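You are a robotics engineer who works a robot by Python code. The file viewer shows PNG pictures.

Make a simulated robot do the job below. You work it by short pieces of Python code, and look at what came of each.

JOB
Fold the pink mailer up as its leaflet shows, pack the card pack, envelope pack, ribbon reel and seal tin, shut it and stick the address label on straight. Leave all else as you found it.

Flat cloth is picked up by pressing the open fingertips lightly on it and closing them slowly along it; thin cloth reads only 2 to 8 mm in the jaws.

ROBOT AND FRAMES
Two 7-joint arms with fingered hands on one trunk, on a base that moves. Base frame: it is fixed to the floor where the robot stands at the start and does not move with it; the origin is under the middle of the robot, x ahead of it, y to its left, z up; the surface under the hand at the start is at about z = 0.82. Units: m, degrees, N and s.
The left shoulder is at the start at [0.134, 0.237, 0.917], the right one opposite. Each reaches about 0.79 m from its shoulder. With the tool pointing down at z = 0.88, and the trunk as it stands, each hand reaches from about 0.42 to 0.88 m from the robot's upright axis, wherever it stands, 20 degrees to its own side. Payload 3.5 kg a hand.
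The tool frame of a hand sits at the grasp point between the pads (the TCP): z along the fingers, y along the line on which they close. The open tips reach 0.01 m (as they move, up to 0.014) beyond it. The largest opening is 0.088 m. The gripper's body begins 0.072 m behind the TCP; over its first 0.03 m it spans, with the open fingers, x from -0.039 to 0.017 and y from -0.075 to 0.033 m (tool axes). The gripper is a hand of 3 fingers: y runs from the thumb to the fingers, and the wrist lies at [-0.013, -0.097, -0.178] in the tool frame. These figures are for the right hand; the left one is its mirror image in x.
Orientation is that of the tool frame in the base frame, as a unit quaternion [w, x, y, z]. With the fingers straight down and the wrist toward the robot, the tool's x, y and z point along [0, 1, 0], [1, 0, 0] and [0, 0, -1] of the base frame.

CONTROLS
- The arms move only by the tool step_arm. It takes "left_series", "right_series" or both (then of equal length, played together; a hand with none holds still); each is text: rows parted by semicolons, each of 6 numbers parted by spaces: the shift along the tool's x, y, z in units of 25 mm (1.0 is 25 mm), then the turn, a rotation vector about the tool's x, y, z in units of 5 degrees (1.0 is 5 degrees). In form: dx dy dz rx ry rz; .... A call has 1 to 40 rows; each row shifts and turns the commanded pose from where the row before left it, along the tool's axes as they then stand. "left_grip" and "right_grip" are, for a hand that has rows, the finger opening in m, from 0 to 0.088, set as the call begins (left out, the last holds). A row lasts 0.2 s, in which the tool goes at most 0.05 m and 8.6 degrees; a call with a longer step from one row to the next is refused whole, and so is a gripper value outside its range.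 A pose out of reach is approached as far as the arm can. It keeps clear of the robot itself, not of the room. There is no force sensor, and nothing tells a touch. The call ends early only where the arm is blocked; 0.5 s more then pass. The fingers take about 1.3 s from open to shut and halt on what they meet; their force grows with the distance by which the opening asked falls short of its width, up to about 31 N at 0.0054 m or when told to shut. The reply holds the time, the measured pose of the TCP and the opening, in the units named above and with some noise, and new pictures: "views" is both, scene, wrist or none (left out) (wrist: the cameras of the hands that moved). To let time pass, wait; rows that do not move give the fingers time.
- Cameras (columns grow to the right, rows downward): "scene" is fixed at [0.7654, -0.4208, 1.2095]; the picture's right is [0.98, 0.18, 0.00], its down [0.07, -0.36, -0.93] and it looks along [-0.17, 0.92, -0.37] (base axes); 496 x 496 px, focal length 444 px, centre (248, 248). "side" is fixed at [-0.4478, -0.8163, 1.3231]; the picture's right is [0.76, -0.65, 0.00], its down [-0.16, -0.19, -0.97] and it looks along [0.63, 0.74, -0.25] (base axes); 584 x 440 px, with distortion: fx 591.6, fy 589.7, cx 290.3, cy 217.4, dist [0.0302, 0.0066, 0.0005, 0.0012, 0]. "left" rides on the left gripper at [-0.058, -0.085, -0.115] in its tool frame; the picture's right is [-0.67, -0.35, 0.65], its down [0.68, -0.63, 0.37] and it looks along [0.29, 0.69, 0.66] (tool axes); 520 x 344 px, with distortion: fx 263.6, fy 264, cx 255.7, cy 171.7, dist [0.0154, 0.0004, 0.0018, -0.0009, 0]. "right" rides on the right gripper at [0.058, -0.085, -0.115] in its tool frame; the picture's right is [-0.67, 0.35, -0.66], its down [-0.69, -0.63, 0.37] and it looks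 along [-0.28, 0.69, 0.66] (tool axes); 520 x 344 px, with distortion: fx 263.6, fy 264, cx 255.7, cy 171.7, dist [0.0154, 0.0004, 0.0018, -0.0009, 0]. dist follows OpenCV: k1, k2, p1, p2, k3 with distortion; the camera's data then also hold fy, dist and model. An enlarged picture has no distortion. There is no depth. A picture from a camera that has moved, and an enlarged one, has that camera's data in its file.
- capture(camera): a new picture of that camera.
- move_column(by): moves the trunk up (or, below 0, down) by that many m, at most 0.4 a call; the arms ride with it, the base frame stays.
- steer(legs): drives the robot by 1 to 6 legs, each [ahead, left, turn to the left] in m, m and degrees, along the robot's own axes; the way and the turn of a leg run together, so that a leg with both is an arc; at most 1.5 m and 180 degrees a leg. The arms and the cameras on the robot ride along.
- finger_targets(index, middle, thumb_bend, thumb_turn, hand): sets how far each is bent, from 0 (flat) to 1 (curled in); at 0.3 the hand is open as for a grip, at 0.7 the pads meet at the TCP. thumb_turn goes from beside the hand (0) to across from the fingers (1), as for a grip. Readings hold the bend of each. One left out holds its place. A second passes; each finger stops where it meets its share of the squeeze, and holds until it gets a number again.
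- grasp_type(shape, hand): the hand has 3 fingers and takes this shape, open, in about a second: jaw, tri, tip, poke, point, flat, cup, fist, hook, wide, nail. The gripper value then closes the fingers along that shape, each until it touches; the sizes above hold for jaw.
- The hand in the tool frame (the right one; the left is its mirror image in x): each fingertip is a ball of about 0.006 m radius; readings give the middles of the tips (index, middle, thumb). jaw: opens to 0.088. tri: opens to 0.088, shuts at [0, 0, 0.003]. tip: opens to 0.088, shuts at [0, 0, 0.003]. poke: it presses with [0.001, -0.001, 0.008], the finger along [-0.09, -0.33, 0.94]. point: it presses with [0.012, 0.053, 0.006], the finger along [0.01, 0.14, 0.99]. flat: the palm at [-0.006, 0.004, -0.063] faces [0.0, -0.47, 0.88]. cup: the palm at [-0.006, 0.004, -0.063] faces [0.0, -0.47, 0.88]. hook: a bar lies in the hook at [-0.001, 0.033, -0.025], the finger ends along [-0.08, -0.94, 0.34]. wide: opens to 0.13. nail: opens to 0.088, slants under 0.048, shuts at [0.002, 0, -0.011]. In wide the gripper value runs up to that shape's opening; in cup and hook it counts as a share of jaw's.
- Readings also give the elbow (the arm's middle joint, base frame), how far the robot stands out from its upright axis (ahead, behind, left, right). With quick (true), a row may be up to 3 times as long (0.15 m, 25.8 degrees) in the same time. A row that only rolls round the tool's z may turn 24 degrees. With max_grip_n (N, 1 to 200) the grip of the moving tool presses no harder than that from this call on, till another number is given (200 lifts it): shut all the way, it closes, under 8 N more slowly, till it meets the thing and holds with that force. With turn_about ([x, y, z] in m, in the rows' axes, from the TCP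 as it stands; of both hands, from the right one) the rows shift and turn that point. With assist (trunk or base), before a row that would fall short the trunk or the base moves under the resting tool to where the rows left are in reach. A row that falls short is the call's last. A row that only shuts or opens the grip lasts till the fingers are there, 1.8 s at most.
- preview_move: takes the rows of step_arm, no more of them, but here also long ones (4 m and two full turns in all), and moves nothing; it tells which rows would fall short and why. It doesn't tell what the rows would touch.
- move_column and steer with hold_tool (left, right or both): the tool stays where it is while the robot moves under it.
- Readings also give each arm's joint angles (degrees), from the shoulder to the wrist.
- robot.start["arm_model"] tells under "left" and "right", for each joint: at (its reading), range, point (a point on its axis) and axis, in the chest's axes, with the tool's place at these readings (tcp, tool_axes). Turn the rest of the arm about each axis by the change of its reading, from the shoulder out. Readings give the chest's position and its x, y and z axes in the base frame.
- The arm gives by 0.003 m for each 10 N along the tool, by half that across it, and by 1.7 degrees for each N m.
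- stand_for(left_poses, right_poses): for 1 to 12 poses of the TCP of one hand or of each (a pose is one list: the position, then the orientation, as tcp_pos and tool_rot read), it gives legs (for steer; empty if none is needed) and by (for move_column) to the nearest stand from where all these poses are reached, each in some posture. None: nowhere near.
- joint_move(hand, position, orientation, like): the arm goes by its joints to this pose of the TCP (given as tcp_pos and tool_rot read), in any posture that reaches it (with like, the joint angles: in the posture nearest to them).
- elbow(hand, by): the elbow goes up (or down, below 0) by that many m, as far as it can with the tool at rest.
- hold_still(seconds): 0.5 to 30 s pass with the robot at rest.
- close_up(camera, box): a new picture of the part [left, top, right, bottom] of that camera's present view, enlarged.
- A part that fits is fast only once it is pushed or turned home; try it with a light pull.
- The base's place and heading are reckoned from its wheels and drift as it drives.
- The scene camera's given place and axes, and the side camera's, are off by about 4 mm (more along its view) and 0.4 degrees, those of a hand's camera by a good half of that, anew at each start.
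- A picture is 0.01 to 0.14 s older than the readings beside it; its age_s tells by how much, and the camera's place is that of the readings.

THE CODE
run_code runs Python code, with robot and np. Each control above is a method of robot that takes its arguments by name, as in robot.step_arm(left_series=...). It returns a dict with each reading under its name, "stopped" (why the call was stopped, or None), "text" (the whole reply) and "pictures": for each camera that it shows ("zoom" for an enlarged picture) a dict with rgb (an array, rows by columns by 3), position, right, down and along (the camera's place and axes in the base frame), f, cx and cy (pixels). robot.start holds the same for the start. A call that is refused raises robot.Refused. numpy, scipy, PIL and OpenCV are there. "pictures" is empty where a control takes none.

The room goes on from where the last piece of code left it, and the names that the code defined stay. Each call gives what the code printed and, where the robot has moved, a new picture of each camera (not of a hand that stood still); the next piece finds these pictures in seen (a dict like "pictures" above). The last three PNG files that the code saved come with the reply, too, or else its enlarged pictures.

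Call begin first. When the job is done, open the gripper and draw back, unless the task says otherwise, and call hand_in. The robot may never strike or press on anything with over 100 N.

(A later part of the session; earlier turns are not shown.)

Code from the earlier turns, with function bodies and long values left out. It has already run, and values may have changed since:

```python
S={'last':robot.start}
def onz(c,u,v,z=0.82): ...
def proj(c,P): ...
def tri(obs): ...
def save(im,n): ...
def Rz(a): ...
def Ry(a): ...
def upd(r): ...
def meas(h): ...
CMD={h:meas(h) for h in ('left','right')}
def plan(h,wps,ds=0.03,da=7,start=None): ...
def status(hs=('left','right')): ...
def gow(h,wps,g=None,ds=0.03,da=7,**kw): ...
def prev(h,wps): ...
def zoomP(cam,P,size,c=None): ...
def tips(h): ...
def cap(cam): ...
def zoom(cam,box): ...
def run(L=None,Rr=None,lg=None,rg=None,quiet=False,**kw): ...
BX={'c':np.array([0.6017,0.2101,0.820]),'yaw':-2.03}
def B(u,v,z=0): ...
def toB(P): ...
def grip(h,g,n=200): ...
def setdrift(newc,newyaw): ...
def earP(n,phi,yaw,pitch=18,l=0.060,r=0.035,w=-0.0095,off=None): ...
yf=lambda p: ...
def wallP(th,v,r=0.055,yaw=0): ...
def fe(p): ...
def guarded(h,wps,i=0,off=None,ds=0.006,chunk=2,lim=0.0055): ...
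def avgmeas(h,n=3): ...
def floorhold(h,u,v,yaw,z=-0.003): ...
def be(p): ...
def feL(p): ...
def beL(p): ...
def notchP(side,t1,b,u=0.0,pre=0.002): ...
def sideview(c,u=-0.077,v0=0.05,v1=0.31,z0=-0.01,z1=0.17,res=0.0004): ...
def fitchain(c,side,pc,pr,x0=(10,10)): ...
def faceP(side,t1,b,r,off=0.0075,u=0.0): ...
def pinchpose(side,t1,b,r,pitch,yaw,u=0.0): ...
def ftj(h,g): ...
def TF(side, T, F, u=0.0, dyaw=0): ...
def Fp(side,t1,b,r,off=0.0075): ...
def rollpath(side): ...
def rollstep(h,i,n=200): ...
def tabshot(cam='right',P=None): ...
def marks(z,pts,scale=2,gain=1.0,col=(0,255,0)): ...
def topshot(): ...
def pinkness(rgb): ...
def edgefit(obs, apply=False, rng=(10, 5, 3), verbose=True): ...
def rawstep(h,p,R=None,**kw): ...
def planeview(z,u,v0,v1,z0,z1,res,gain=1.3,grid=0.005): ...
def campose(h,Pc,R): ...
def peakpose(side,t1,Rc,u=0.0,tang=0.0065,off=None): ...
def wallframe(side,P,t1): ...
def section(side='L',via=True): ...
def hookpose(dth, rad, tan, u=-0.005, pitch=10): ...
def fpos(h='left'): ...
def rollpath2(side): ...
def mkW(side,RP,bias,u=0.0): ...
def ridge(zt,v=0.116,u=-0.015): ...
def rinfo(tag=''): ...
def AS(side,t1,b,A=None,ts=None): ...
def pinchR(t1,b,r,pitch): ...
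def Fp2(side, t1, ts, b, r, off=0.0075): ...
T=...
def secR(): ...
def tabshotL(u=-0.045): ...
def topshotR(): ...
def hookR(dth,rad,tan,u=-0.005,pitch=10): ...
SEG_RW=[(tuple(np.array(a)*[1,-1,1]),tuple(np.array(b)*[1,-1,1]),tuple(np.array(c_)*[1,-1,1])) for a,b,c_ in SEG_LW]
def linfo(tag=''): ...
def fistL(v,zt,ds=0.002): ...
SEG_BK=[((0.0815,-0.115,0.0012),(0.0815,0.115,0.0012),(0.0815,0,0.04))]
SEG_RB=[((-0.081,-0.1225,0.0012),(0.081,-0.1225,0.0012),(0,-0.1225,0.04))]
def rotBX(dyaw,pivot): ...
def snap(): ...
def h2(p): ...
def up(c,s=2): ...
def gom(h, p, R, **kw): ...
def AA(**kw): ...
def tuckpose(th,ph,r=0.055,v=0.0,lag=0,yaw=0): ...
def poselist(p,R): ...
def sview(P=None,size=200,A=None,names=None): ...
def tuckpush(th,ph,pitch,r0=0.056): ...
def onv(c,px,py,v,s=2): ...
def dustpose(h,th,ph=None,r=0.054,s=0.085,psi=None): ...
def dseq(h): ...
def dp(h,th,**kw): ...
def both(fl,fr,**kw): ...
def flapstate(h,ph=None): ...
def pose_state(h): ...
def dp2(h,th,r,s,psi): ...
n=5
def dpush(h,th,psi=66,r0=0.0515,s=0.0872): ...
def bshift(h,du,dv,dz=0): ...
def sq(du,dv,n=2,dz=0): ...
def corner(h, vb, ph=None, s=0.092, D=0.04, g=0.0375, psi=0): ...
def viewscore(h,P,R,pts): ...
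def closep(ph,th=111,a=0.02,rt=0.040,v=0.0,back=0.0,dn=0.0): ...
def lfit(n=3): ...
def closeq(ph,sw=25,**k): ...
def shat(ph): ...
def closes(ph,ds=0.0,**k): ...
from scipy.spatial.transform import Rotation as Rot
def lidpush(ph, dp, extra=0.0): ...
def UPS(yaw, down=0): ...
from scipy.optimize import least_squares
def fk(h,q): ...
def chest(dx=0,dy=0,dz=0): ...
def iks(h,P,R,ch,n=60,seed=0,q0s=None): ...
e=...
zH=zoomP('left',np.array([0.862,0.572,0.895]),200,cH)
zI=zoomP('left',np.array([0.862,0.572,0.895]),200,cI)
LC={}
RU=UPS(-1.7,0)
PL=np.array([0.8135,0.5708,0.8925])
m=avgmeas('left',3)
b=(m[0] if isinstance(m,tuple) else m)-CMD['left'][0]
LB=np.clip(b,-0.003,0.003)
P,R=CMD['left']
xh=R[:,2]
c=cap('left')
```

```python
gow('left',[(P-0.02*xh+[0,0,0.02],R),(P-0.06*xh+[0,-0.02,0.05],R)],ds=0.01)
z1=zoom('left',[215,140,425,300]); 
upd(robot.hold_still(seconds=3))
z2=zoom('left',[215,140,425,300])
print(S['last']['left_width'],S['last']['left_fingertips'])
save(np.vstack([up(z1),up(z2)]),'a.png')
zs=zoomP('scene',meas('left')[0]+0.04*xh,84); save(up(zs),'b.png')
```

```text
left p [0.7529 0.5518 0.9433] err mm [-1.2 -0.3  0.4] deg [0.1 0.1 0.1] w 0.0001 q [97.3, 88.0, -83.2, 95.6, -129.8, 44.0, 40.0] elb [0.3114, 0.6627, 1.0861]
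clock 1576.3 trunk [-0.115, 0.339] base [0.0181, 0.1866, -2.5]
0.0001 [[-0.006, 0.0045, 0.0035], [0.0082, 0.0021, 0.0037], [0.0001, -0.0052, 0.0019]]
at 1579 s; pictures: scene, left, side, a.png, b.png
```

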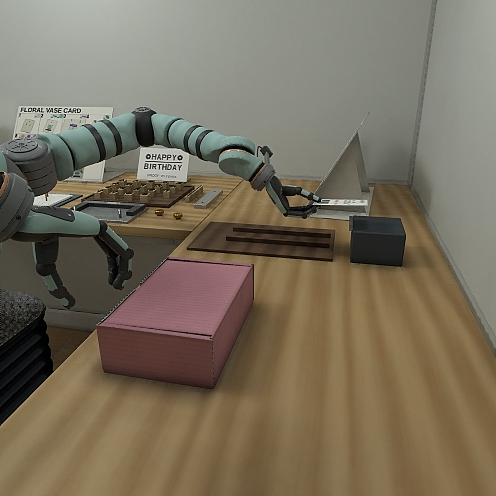

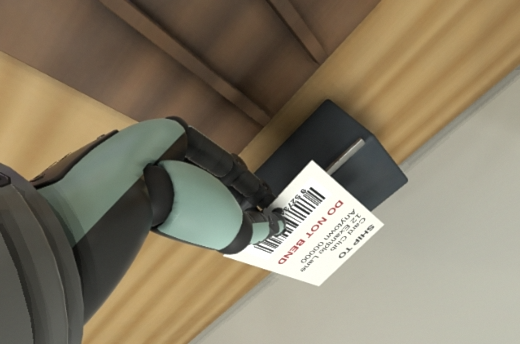

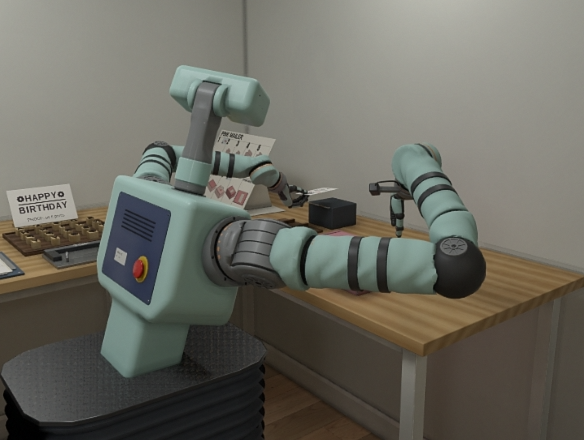

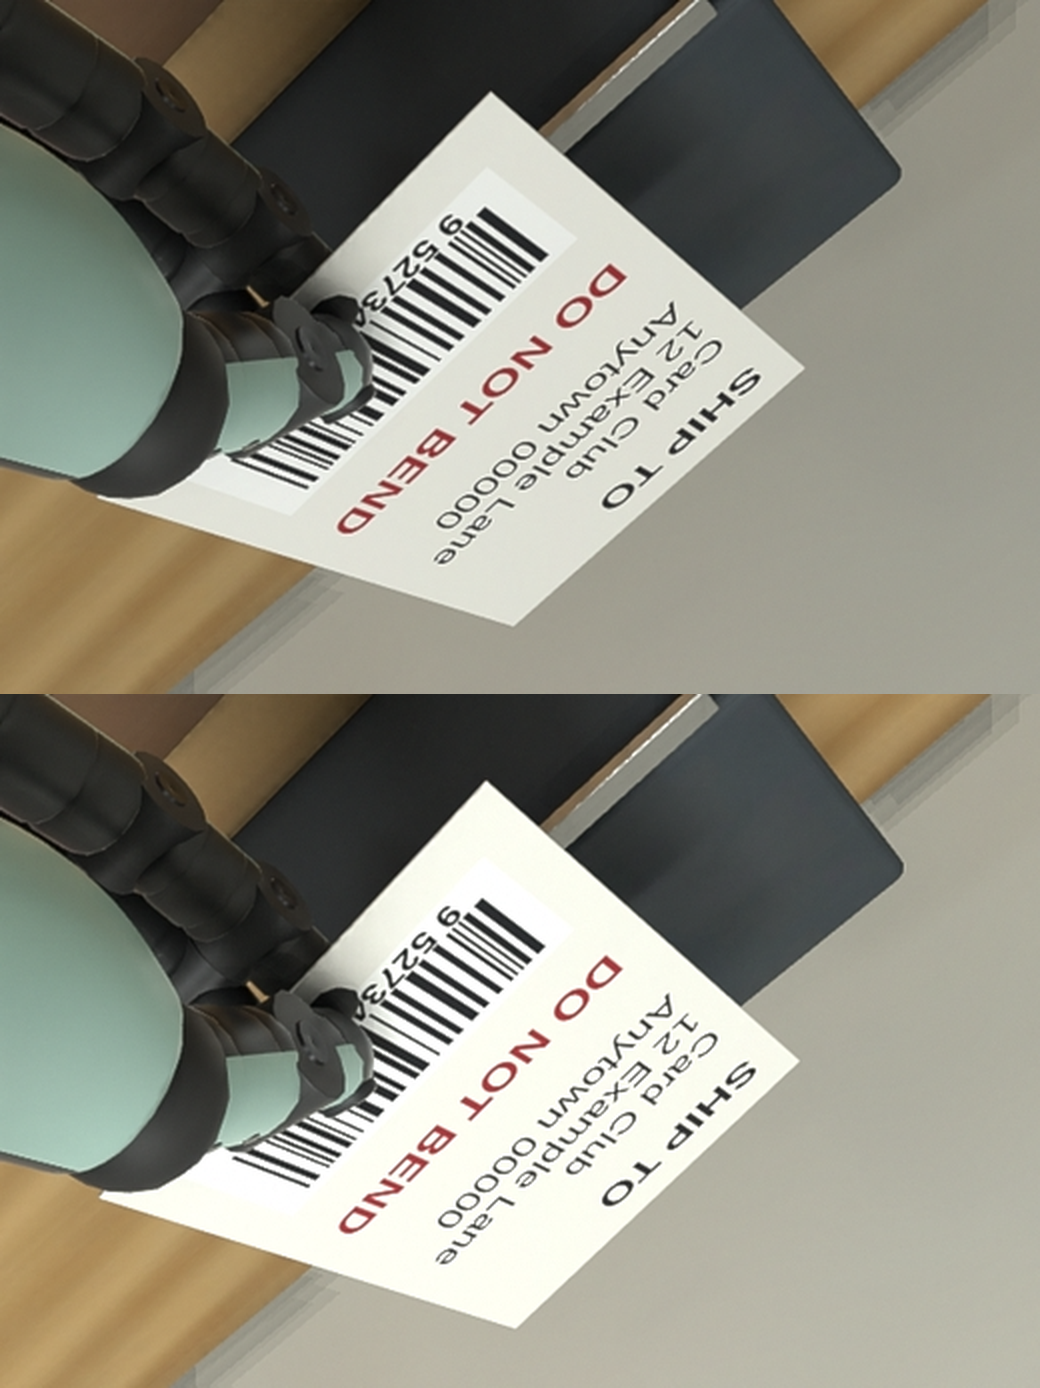

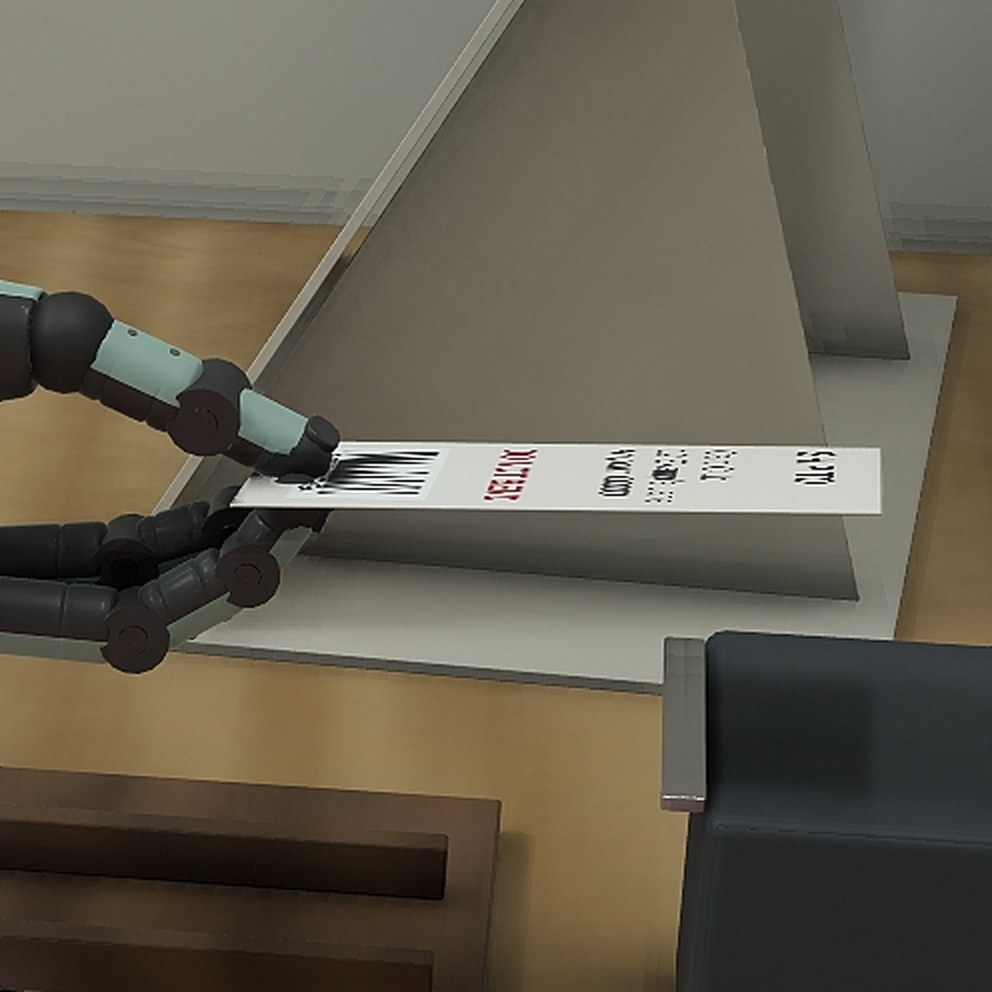

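```python
from scipy.ndimage import map_coordinates, gaussian_filter
LW,LLn=0.0762,0.1143
# label frame: origin centre, x near->far, y left, z up
LCN={'nl':(-LLn/2,LW/2),'fl':(LLn/2,LW/2),'fr':(LLn/2,-LW/2),'nr':(-LLn/2,-LW/2)}
def lpts(T,pts): 
    return np.array([T[0]+T[1]@np.array([p[0],p[1],0]) for p in pts])
def pj(c,P): return np.array(proj(c,P))[:2]
def pnp(c,pix,T0):
    def f(x):
        T=(T0[0]+x[:3],Rot.from_rotvec(x[3:]).as_matrix()@T0[1])
        return np.concatenate([pj(c,lpts(T,[LCN[k]])[0])-np.array(v) for k,v in pix.items()])
    s=least_squares(f,np.zeros(6),x_scale=[.001]*3+[.01]*3); x=s.x
    return (T0[0]+x[:3],Rot.from_rotvec(x[3:]).as_matrix()@T0[1]),np.abs(s.fun).max()
def labeledges(c,T,segs,rng=10):
    im=gaussian_filter(c['rgb'].astype(float)[:,:,1],0.8); obs=[]
    for a,b,t0,t1 in segs:
        A_,B_=np.array(LCN[a]),np.array(LCN[b]); ctr=pj(c,T[0])
        pa,pb=pj(c,lpts(T,[A_])[0]),pj(c,lpts(T,[B_])[0]); d=(pb-pa)/np.linalg.norm(pb-pa); nrm=np.array([-d[1],d[0]])
        if nrm@(pa-ctr)<0: nrm=-nrm
        for t in np.linspace(t0,t1,14):
            q=A_+(B_-A_)*t; p=pj(c,lpts(T,[q])[0]); ss=np.arange(-rng,rng+.01,0.25)
            xy=p[None]+ss[:,None]*nrm[None]
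            if xy.min()<1 or xy[:,0].max()>im.shape[1]-2 or xy[:,1].max()>im.shape[0]-2: continue
            pr=map_coordinates(im,[xy[:,1],xy[:,0]],order=1); g=-np.gradient(pr)
            k=np.argmax(g*np.exp(-(ss/(1.5*rng))**2))
            if g[k]>0.8: obs.append((q,xy[k],nrm))
    return obs
SEGL=[('nl','fl',0.04,0.96),('fl','fr',0.05,0.95),('fr','nr',0.04,0.8),('nl','nr',0.05,0.38)]
def labelfit(cams,T0,its=3,rng=10,planar=False):
    T=T0
    for it in range(its):
        obs=[(c,o) for c,segs in cams for o in labeledges(c,T,segs,rng if it==0 else 4)]
        def mk(x):
            if planar: return (T[0]+np.r_[x[:2],0],Rz(np.degrees(x[2]))@T[1])
            return (T[0]+x[:3],Rot.from_rotvec(x[3:]).as_matrix()@T[1])
        def f(x):
            Tn=mk(x); return np.array([(pj(c,lpts(Tn,[q])[0])-xy)@n for c,(q,xy,n) in obs])
        s=least_squares(f,np.zeros(3 if planar else 6),x_scale=[.001,.001,.01] if planar else [.001]*3+[.01]*3,loss='cauchy',f_scale=0.5); T=mk(s.x)
    return T,np.median(np.abs(s.fun)),len(obs)
def intool(T,h='left'):
    p,R=meas(h); return (R.T@(T[0]-p),R.T@T[1])
def descr(T):
    q=toB(T[0]); Rb=Rz(-BX['yaw'])@T[1]; e=Rot.from_matrix(Rb).as_euler('ZYX',degrees=True)
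    return 'centre uvz mm %s yaw %.2f pitch(down+) %.2f roll %.2f'%(np.round(q*1000,1),e[0],e[1],e[2])
p,R=meas('left'); T0=(p+0.05*R[:,2],Rz(-1.7))
T,e=pnp(z2,{'nl':h2((486,781-694)),'fl':h2((799,1061-694)),'fr':h2((516,1329-694)),'nr':h2((99,1197-694))},T0); print(e,descr(T))
T,e,n=labelfit([(z2,SEGL)],T); print(e,n,descr(T))
TT=intool(T); print(np.round(TT[0]*1000,1),Rot.from_matrix(TT[1]@UPS(0,0)).as_euler('xyz',degrees=True))
save(marks(zs,list(lpts(T,list(LCN.values()))),2,1.0),'a.png')
```

```text
Traceback (most recent call last):
  File "code261", line 46, in <module>
    T,e=pnp(z2,{'nl':h2((486,781-694)),'fl':h2((799,1061-694)),'fr':h2((516,1329-694)),'nr':h2((99,1197-694))},T0); print(e,descr(T))
        ~~~^^^^^^^^^^^^^^^^^^^^^^^^^^^^^^^^^^^^^^^^^^^^^^^^^^^^^^^^^^^^^^^^^^^^^^^^^^^^^^^^^^^^^^^^^^^^^^^^^^^^^^^
  File "code261", line 12, in pnp
    s=least_squares(f,np.zeros(6),x_scale=[.001]*3+[.01]*3); x=s.x
ValueError: `f0` passed has more than 1 dimension.
at 1579 s; pictures: none, as the robot has not moved
```

```python
print(proj(z2,p))
def pj(c,P): return np.array(proj(c,P),float).ravel()[:2]
T,e=pnp(z2,{'nl':h2((486,781-694)),'fl':h2((799,1061-694)),'fr':h2((516,1329-694)),'nr':h2((99,1197-694))},T0); print(e,descr(T))
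T,e,n=labelfit([(z2,SEGL)],T); print(e,n,descr(T))
TT=intool(T); print(np.round(TT[0]*1000,1),Rot.from_matrix(UPS(0,0)@TT[1]).as_euler('ZYX',degrees=True))
save(marks(zs,list(lpts(T,list(LCN.values()))),2,1.0),'a.png')
```

```text
[[152.9631 156.0025]]
0.22535412906455576 centre uvz mm [223.5 379.4 125.2] yaw -1.31 pitch(down+) -2.85 roll -6.60
0.0216013261815644 56 centre uvz mm [223.  379.5 125.3] yaw -1.33 pitch(down+) -2.78 roll -6.45
[ 2.6 -2.7 52.7] [-2.248  -3.0103 -6.5536]
at 1579 s; pictures: a.png
```

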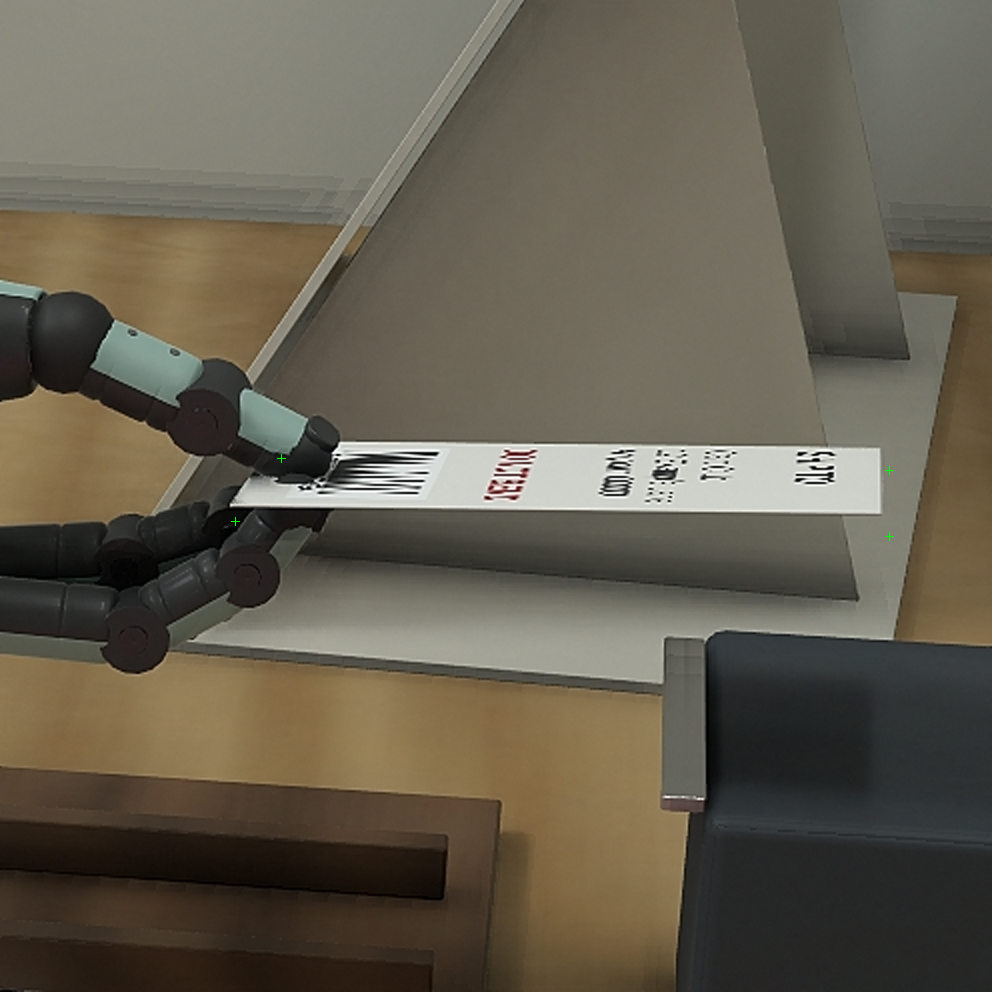

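```python
import inspect
status()
print(BX, TT)
```

```text
left p [0.753  0.5518 0.9429] err mm [-1.1 -0.3 -0. ] deg [ 0.1  0.2 -0. ] w 0.0001 q [97.3, 88.0, -83.2, 95.6, -129.7, 44.0, 39.9] elb [0.3114, 0.6627, 1.0861]
right p [ 0.5257 -0.0091  0.9893] err mm [-0.9  0.6 -0.7] deg [ 0.1 -0.1 -0.1] w 0.0394 q [72.7, 79.5, -24.8, 120.3, 117.3, -78.6, 33.0] elb [0.2815, -0.3179, 1.0318]
clock 1579.3 trunk [-0.115, 0.339] base [0.0181, 0.1866, -2.5]
{'c': array([0.5654, 0.1787, 0.82  ]), 'yaw': np.float64(-2.6403744793140227)} (array([ 0.0026, -0.0027,  0.0527]), array([[ 0.0392, -0.9925, -0.1161],
       [-0.0525,  0.114 , -0.9921],
       [ 0.9979,  0.045 , -0.0477]]))
at 1579 s; pictures: none, as the robot has not moved
```

```python
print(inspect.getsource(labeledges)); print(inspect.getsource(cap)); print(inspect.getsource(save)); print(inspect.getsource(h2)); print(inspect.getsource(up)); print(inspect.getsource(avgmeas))
print(LW,LLn,LCN)
sc=cap('scene'); cl=cap('left'); cr=cap('right'); cs=cap('side')
save(up(sc),'a'); save(up(cl),'b'); save(up(cr),'c')
```

```text
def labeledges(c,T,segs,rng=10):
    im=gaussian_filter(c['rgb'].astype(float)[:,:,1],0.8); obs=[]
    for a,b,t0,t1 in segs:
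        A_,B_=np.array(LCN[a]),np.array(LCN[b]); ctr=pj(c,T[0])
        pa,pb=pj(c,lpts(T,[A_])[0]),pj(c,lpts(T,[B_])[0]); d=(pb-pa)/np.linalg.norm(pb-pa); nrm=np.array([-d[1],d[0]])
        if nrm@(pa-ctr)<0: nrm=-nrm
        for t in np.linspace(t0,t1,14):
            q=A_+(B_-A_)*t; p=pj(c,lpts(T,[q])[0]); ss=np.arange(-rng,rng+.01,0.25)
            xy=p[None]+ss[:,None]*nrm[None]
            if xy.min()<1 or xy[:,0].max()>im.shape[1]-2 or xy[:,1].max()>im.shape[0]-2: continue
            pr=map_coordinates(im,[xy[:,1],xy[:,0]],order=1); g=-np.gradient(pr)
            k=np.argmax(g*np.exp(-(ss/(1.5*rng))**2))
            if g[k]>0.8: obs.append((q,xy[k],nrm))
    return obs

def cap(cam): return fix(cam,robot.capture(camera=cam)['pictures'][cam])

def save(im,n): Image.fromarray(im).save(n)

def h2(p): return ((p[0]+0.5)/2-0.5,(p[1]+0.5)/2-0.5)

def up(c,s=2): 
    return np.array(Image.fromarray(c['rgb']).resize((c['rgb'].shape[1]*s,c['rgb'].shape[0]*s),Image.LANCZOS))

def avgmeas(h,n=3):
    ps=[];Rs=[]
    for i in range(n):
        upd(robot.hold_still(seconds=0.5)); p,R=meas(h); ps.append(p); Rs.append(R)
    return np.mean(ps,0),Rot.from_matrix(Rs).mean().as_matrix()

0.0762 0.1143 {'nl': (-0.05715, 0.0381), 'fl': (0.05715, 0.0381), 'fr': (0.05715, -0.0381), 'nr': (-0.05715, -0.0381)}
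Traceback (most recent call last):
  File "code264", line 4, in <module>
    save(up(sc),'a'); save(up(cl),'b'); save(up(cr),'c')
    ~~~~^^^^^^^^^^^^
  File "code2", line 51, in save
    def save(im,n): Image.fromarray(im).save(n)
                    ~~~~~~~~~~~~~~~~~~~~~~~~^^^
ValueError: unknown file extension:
at 1579 s; pictures: none, as the robot has not moved
```

```python
save(up(sc),'a.png'); save(up(cl),'b.png'); save(up(cr),'c.png')
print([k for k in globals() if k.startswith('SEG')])
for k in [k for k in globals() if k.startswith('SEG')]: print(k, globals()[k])
```

```text
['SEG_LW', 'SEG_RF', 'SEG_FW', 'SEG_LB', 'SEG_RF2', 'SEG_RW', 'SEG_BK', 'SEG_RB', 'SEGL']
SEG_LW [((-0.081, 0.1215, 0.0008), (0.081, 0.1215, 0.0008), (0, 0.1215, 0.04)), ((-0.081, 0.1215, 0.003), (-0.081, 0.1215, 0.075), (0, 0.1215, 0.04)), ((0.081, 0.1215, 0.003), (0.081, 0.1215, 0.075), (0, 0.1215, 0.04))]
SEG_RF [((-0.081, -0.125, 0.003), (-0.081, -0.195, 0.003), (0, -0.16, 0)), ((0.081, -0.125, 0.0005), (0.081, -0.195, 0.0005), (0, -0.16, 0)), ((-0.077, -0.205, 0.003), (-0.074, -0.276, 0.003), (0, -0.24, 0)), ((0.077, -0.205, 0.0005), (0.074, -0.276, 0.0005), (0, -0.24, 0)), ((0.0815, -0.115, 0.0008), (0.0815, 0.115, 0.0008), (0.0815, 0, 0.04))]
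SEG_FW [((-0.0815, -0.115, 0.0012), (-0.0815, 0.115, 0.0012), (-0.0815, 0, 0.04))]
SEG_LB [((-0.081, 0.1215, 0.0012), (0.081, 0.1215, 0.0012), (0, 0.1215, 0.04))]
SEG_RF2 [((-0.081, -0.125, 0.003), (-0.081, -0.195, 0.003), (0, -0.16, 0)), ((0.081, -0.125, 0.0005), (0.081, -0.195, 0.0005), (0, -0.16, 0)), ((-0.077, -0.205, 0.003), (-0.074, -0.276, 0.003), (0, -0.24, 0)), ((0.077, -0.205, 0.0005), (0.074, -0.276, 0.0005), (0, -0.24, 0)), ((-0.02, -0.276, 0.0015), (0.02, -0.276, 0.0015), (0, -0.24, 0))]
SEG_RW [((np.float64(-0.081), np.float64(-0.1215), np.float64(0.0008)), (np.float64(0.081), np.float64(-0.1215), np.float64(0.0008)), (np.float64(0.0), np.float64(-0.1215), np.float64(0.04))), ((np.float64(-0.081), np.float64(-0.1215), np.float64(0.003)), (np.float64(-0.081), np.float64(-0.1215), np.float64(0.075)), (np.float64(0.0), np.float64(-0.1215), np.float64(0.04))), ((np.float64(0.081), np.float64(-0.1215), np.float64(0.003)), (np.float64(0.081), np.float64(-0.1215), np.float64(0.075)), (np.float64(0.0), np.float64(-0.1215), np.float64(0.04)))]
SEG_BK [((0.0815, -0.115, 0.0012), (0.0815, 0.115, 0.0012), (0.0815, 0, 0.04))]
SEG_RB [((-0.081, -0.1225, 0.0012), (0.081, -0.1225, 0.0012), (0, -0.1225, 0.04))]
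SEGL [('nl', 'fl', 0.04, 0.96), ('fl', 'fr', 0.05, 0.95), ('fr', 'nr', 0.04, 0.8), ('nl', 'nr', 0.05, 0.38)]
at 1579 s; pictures: a.png, b.png, c.png
```

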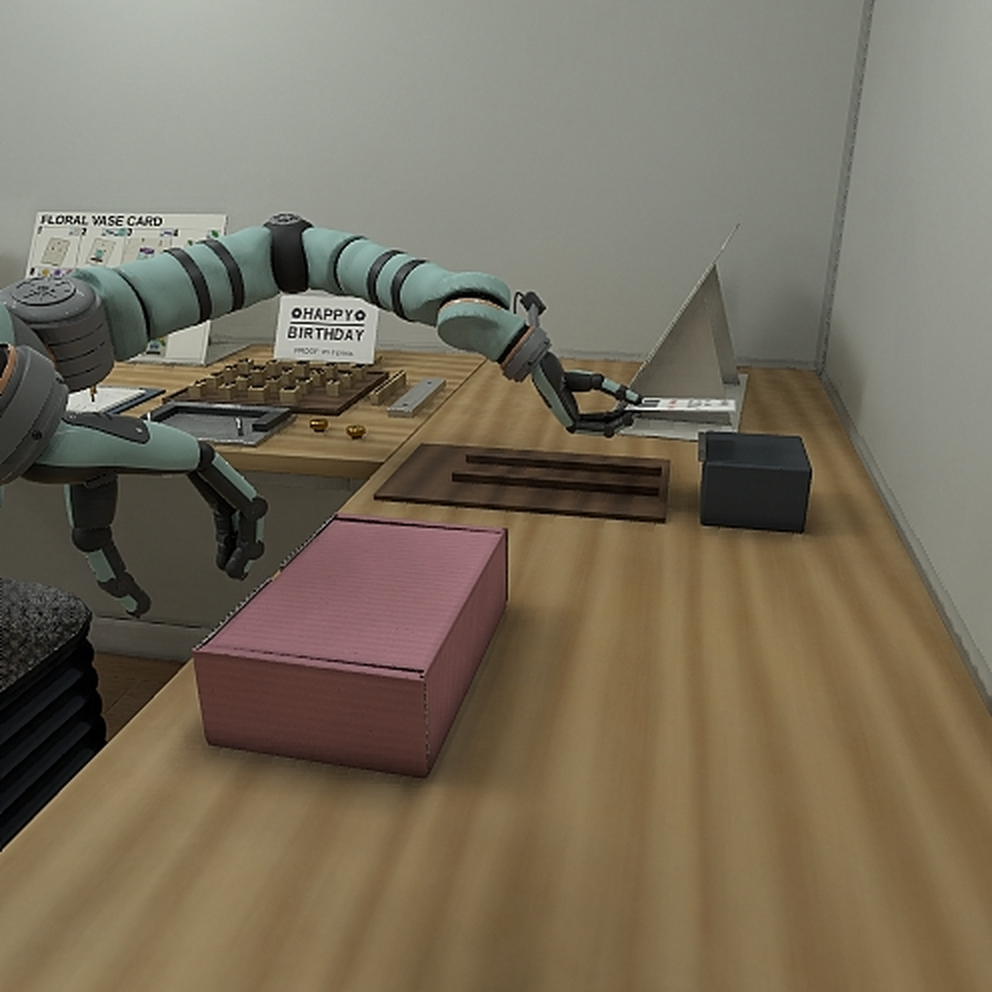

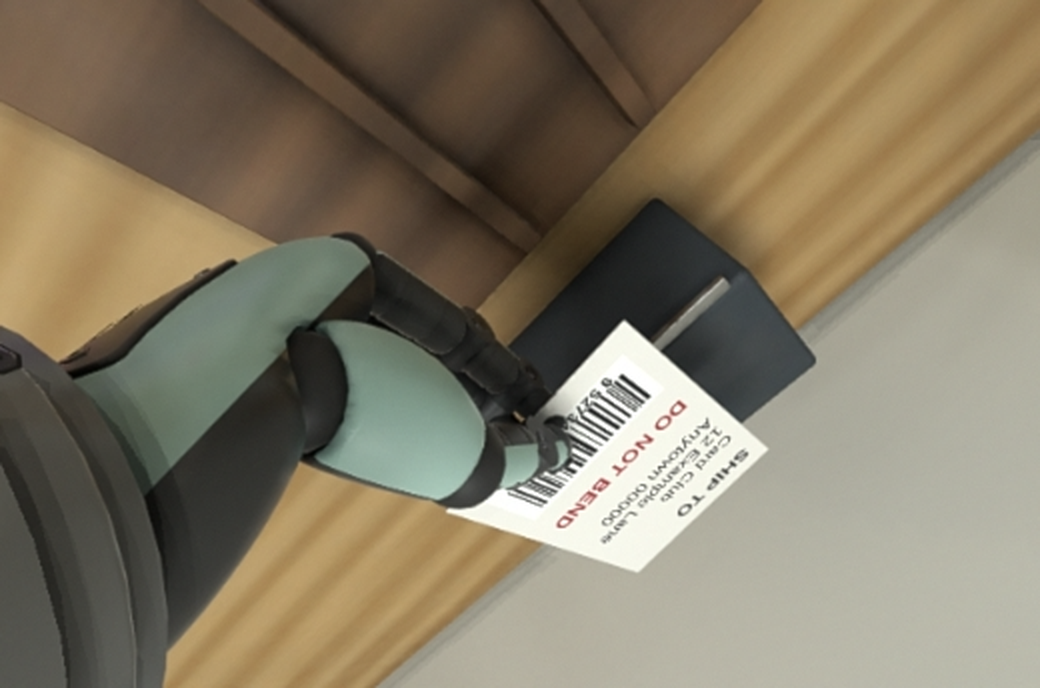

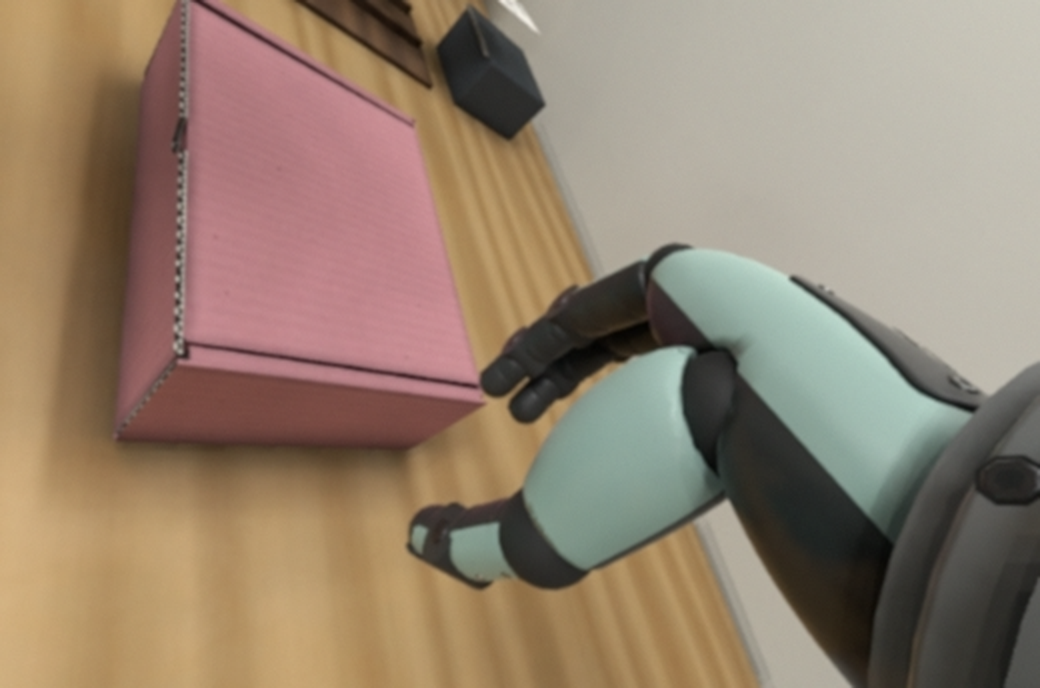

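```python
wps=[((0.70,0.48,0.97),UPS(-2,3)),((0.65,0.40,0.97),UPS(-2.6,6)),(B(-0.01,-0.02,0.15),UPS(-2.6,10)),(B(-0.048,-0.02,0.145),UPS(-2.6,12))]
r=prev('left',wps)
```

```text
every row is in reach
left fingertips at the last pose, as now bent (base frame): [[0.518, 0.165, 0.961], [0.518, 0.151, 0.963], [0.519, 0.16, 0.97]]
at 1579 s; pictures: scene, side
```

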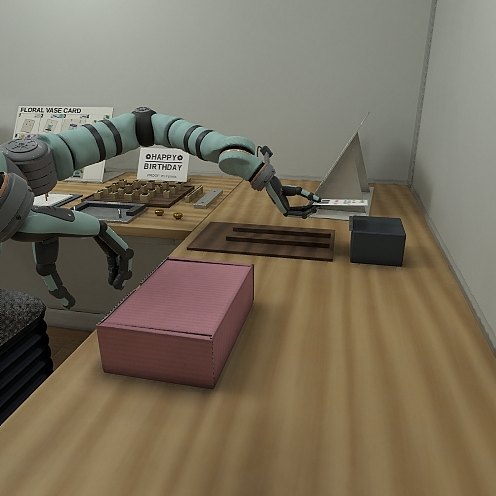

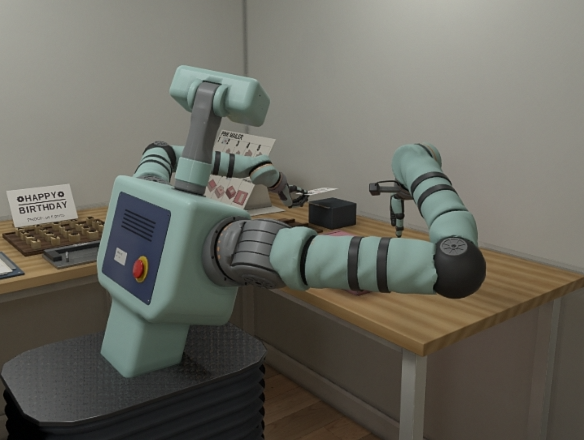

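```python
ok=gow('left',wps,ds=0.015,da=3)
print(ok)
```

```text
left p [0.5171 0.1607 0.9659] err mm [ 0.6 -0.3  0.9] deg [ 0.   0.2 -0.3] w 0.0001 q [126.7, 39.0, -82.2, 122.6, -145.9, 111.2, 75.8] elb [0.4314, 0.4295, 1.1568]
clock 1587.3 trunk [-0.115, 0.339] base [0.0181, 0.1866, -2.5]
True
at 1587 s; pictures: scene, left, side
```

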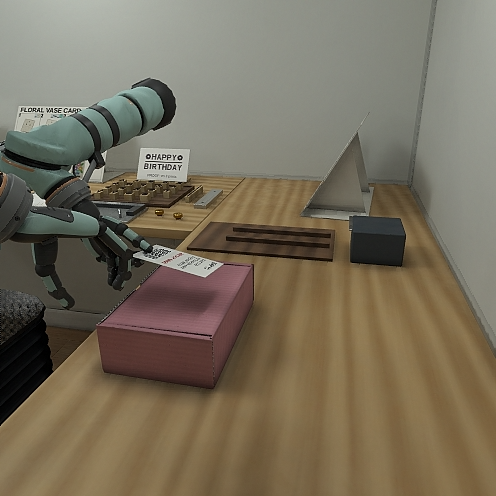

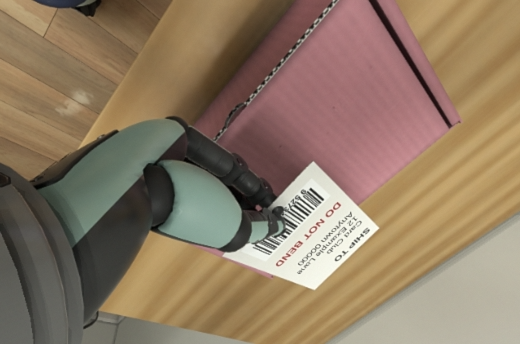

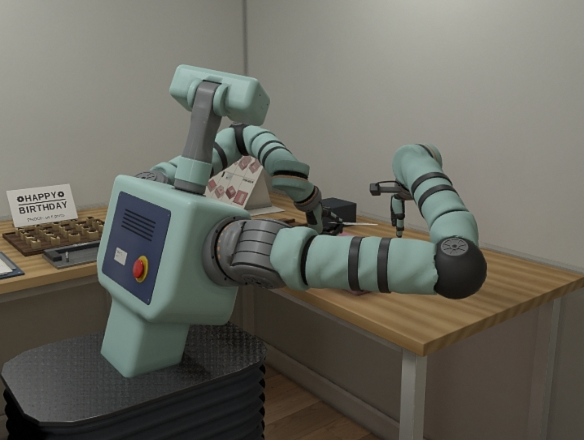

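```python
sc=cap('scene')
zs=zoomP('scene',B(0.0,-0.03,0.07),190)
cl=cap('left'); cr=cap('right')
zl=zoom('left',[215,140,425,300])
p,R=meas('left'); T0=(p+R@TT[0],R@TT[1])
Tl,res,n=labelfit([(zl,SEGL)],T0,4,12); print('left',descr(Tl),res,n)
Ts,res,n=labelfit([(zs,SEGL)],Tl,4,12); print('scene',descr(Ts),res,n)
x=edgefit([(zs,SEG_BK+SEG_RB+SEG_RW)])
def boxlines():
    L=[]
    for z in (0.001,0.077):
        L.append([B(-.0815,-.1225,z),B(.0815,-.1225,z),B(.0815,.1225,z),B(-.0815,.1225,z),B(-.0815,-.1225,z)])
    return [np.array([a+(b-a)*t for a,b in zip(l[:-1],l[1:]) for t in np.linspace(0,1,12)]) for l in L]
def lablines(T):
    l=list(lpts(T,[LCN[k] for k in ('nl','fl','fr','nr','nl')]))
    return [np.array([a+(b-a)*t for a,b in zip(l[:-1],l[1:]) for t in np.linspace(0,1,8)])]
save(marks(zs,boxlines()+lablines(Tl),2),'a.png'); save(marks(cl,boxlines()+lablines(Tl),2),'b.png'); save(marks(cr,boxlines()+lablines(Tl),2),'c.png')
```

```text
left centre uvz mm [  3.  -23.9 137.1] yaw -5.05 pitch(down+) 9.16 roll -8.81 0.045906845233163796 56
scene centre uvz mm [  4.8 -23.4 139.1] yaw -4.90 pitch(down+) 8.61 roll -8.52 0.03982878358435273 47
edgefit n 64 shift mm [ 2.8 -0.7] dyaw 0.14 med res 0.16
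at 1587 s; pictures: a.png, b.png, c.png
```

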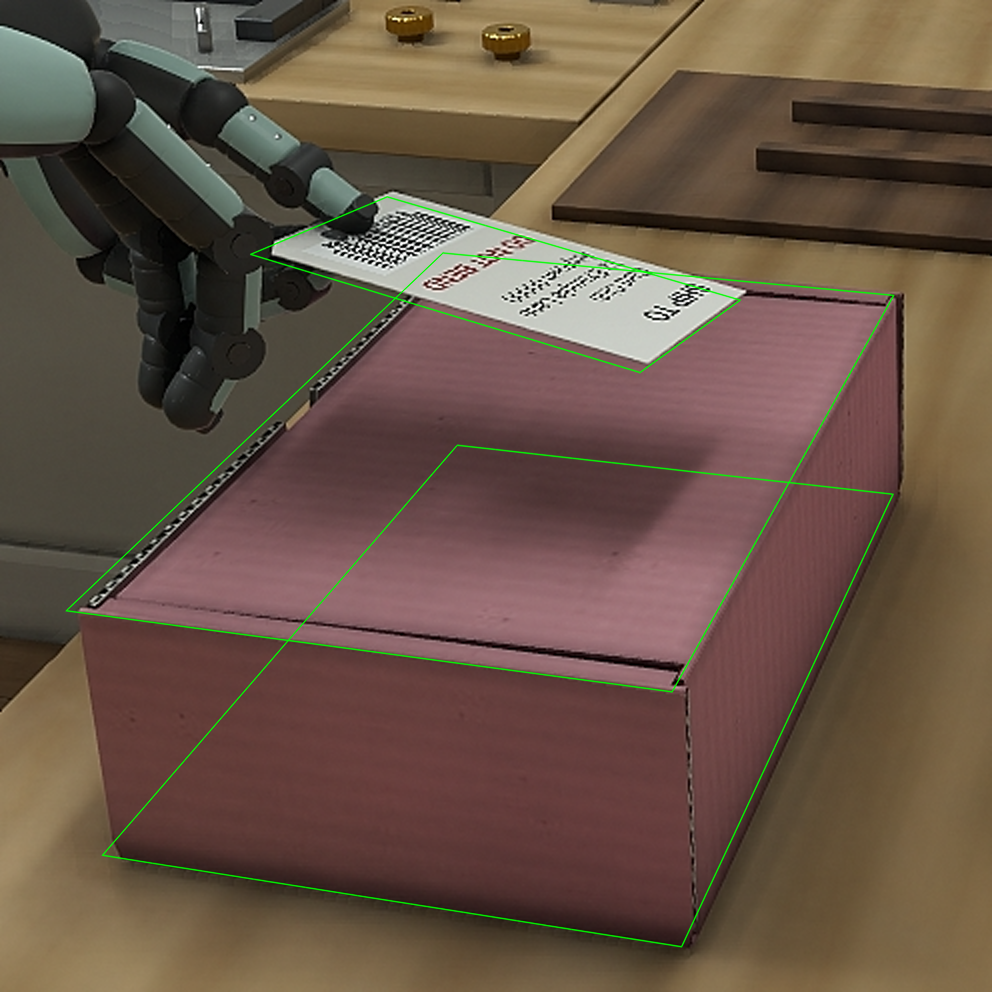

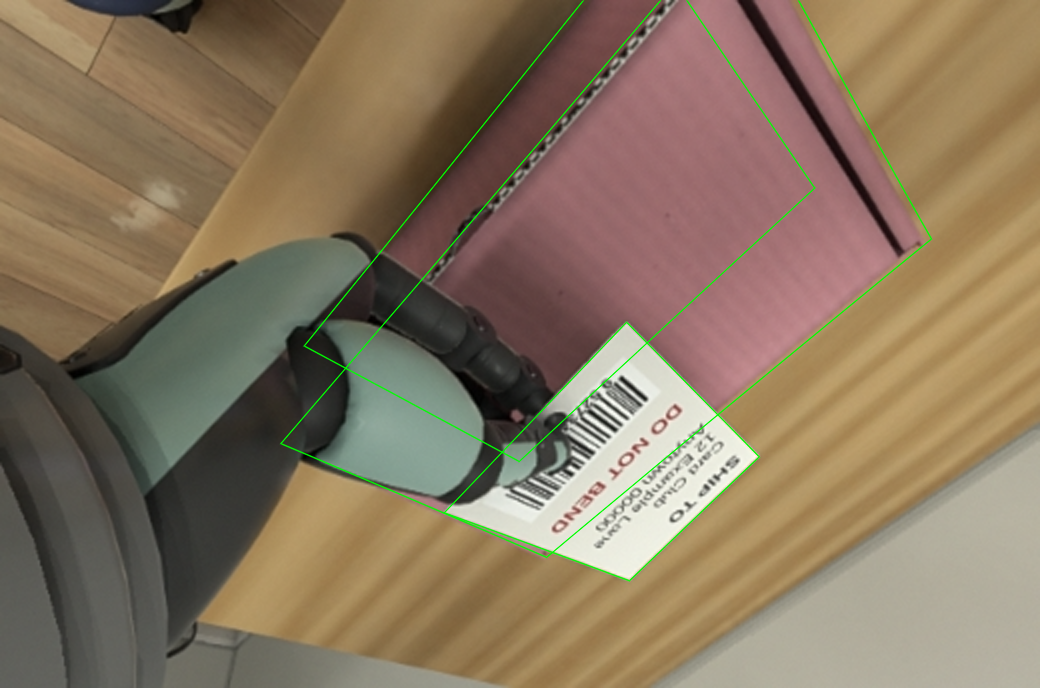

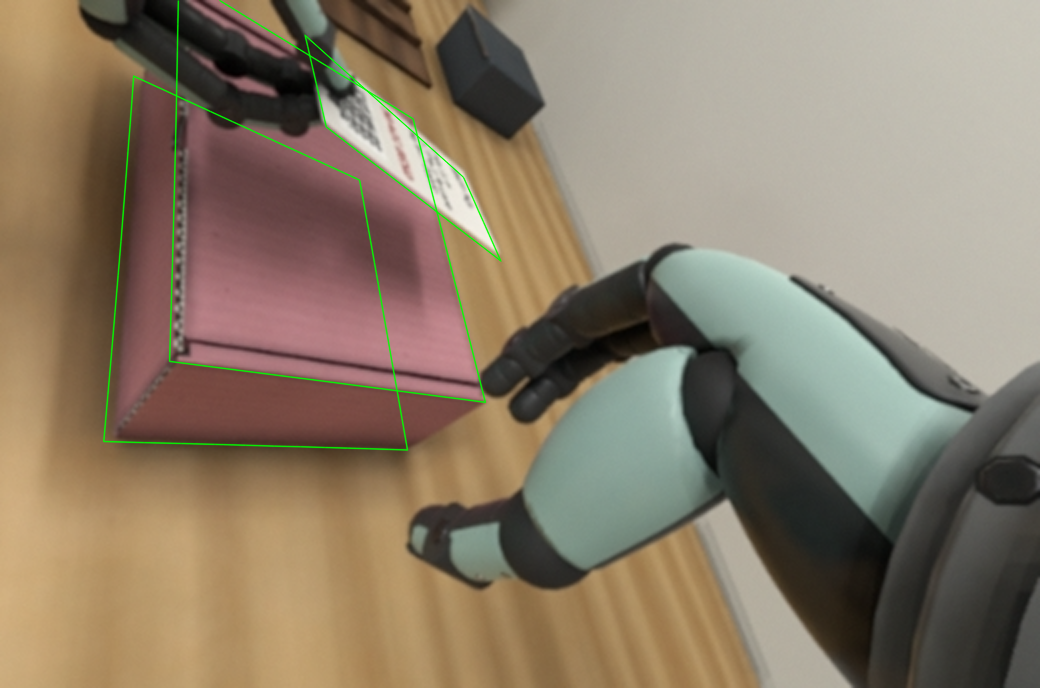

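```python
x=edgefit([(zs,SEG_BK+SEG_RB+SEG_RW)],apply=True)
TT=intool(((Tl[0]+Ts[0])/2,Rot.from_matrix([Tl[1],Ts[1]]).mean().as_matrix())); print(TT)
UF=0.002+LLn/2; VC=-0.020; ZL=0.0790
def labtarget(tilt,dz,du=0,dv=0,dyaw=0):
    Rl=Rz(BX['yaw']+dyaw)@Ry(tilt)
    far=B(UF+du,VC+dv,ZL+dz)
    return (far-Rl@np.array([LLn/2,0,0]),Rl)
def handfor(Tg,TT):
    R=Tg[1]@TT[1].T; return (Tg[0]-R@TT[0],R)
print(Ry(12)@np.array([1,0,0]))
H1=handfor(labtarget(12,0.015),TT); print(toB(H1[0]))
H0=handfor(labtarget(12,0.0),TT); print(toB(H0[0]))
back=(H0[0]+Rz(BX['yaw'])@np.array([-0.04,0,0]),H0[1])
r=prev('left',[H1,H0,back])
print([ (j['range']) for j in robot.start['arm_model']['left']['joints']] if 'joints' in robot.start['arm_model']['left'] else robot.start['arm_model']['left'])
```

```text
edgefit n 64 shift mm [ 2.8 -0.7] dyaw 0.14 med res 0.16
{'c': array([0.5682, 0.178 , 0.82  ]), 'yaw': np.float64(-2.5000429241713307)}
(array([ 0.0032, -0.0032,  0.0518]), array([[ 0.0816, -0.987 , -0.1382],
       [-0.0567,  0.1338, -0.9894],
       [ 0.9951,  0.0885, -0.0451]]))
[ 0.9781  0.     -0.2079]
[-0.0477 -0.021   0.1163]
[-0.0477 -0.021   0.1013]
every row is in reach
left fingertips at the last pose, as now bent (base frame): [[0.481, 0.166, 0.918], [0.481, 0.151, 0.918], [0.482, 0.16, 0.926]]
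{'at': [-66.32, 59.96, 130.61, 119.55, 158.57, -101.34, 37.46], 'range': [[-66.0, 170.0], [-23.0, 147.0], [-147.0, 147.0], [2.0, 144.0], [-164.0, 164.0], [-164.0, 164.0], [-172.0, 172.0]], 'point': [[0.0362, 0.1717, 0.0002], [0.0179, 0.2355, 0.0116], [-0.0429, 0.302, 0.0042], [-0.1786, 0.4655, 0.0138], [-0.1458, 0.4784, 0.103], [-0.0463, 0.4576, 0.2687], [0.0036, 0.4576, 0.2454]], 'axis': [[0.0017, -0.955, -0.2968], [0.4046, 0.2721, -0.8731], [0.6725, -0.7355, 0.0824], [0.7105, 0.6104, -0.35], [-0.5118, 0.107, -0.8524], [-0.676, -0.6868, -0.2671], [-0.906, -0.0012, 0.4234]], 'slides': [False, False, False, False, False, False, False], 'tcp': [0.1227, 0.4452, 0.157], 'tool_axes': [[-0.0002, 1.0, 0.0024], [0.8833, -0.001, 0.4688], [0.4688, 0.0022, -0.8833]]}
at 1587 s; pictures: scene, side
```

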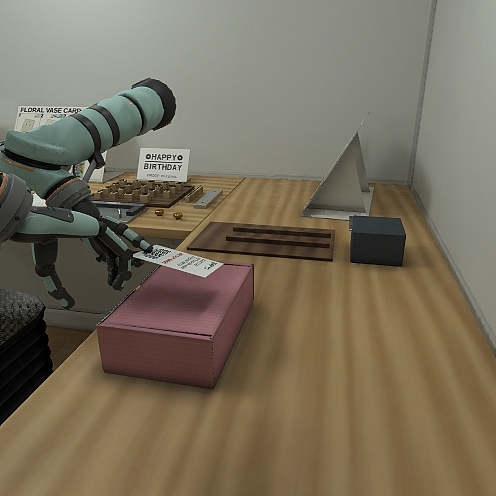

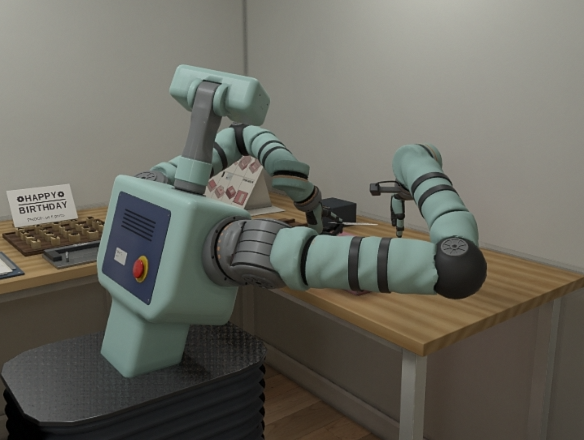

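```python
Lp=plan('left',[H1],0.006,1.5)
pr,Rr_=CMD['right']
Rp=plan('right',[(pr+np.array([-0.02,-0.012,-0.015]),Rr_)],0.006,1.5)
run(L=Lp,Rr=Rp)
def look(show=True):
    global sc,zs,zl,cr,zr,Tl,Ts,Tr
    sc=cap('scene')
    zs=zoomP('scene',B(0.0,-0.03,0.07),190)
    cl=cap('left'); cr=cap('right')
    zl=zoom('left',[215,140,425,300])
    p,R=meas('left'); T0=(p+R@TT[0],R@TT[1])
    Tl,res,n=labelfit([(zl,SEGL)],T0,4,12); print('left',descr(Tl),round(res,3),n)
    Ts,res,n=labelfit([(zs,SEGL)],Tl,4,12); print('scene',descr(Ts),round(res,3),n)
    for nm,T in (('left',Tl),('scene',Ts)):
        print(nm,{k:np.round(toB(lpts(T,[LCN[k]])[0])*1000,1).tolist() for k in LCN})
    edgefit([(zs,SEG_BK+SEG_RB+SEG_RW)])
    zr=zoomP('right',B(-0.01,-0.02,0.09),220,cr)
    if show:
        save(marks(zs,lablines(Ts),2),'a.png'); save(marks(zl,lablines(Tl),2),'b.png'); save(marks(zr,[],2),'c.png')
look()
```

```text
left p [0.5192 0.1582 0.9376] err mm [-0.4 -0.9  1.3] deg [-0.1  0.  -0.4] w 0.0001 q [128.2, 32.7, -87.7, 116.6, -144.0, 115.0, 72.7] elb [0.4305, 0.3927, 1.156]
right p [ 0.5066 -0.021   0.9745] err mm [-0.   0.7 -0.5] deg [ 0.1  0.  -0.1] w 0.0394 q [65.6, 83.7, -21.1, 124.6, 116.8, -74.1, 30.9] elb [0.2571, -0.3309, 1.0336]
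clock 1589.6 trunk [-0.115, 0.339] base [0.0181, 0.1866, -2.5]
left centre uvz mm [  2.6 -20.3 104.8] yaw -0.28 pitch(down+) 12.38 roll 0.07 0.007 56
scene centre uvz mm [  3.7 -18.9 107.9] yaw -0.08 pitch(down+) 11.88 roll 0.28 0.045 52
left {'nl': [-53.0, 18.1, 117.1], 'fl': [58.6, 17.5, 92.6], 'fr': [58.2, -58.7, 92.5], 'nr': [-53.4, -58.1, 117.0]}
scene {'nl': [-52.1, 19.3, 119.8], 'fl': [59.7, 19.1, 96.3], 'fr': [59.6, -57.1, 95.9], 'nr': [-52.3, -56.9, 119.4]}
edgefit n 62 shift mm [-0.1  0.1] dyaw 0.02 med res 0.19
at 1590 s; pictures: scene, right, left, side, a.png, b.png, c.png
```

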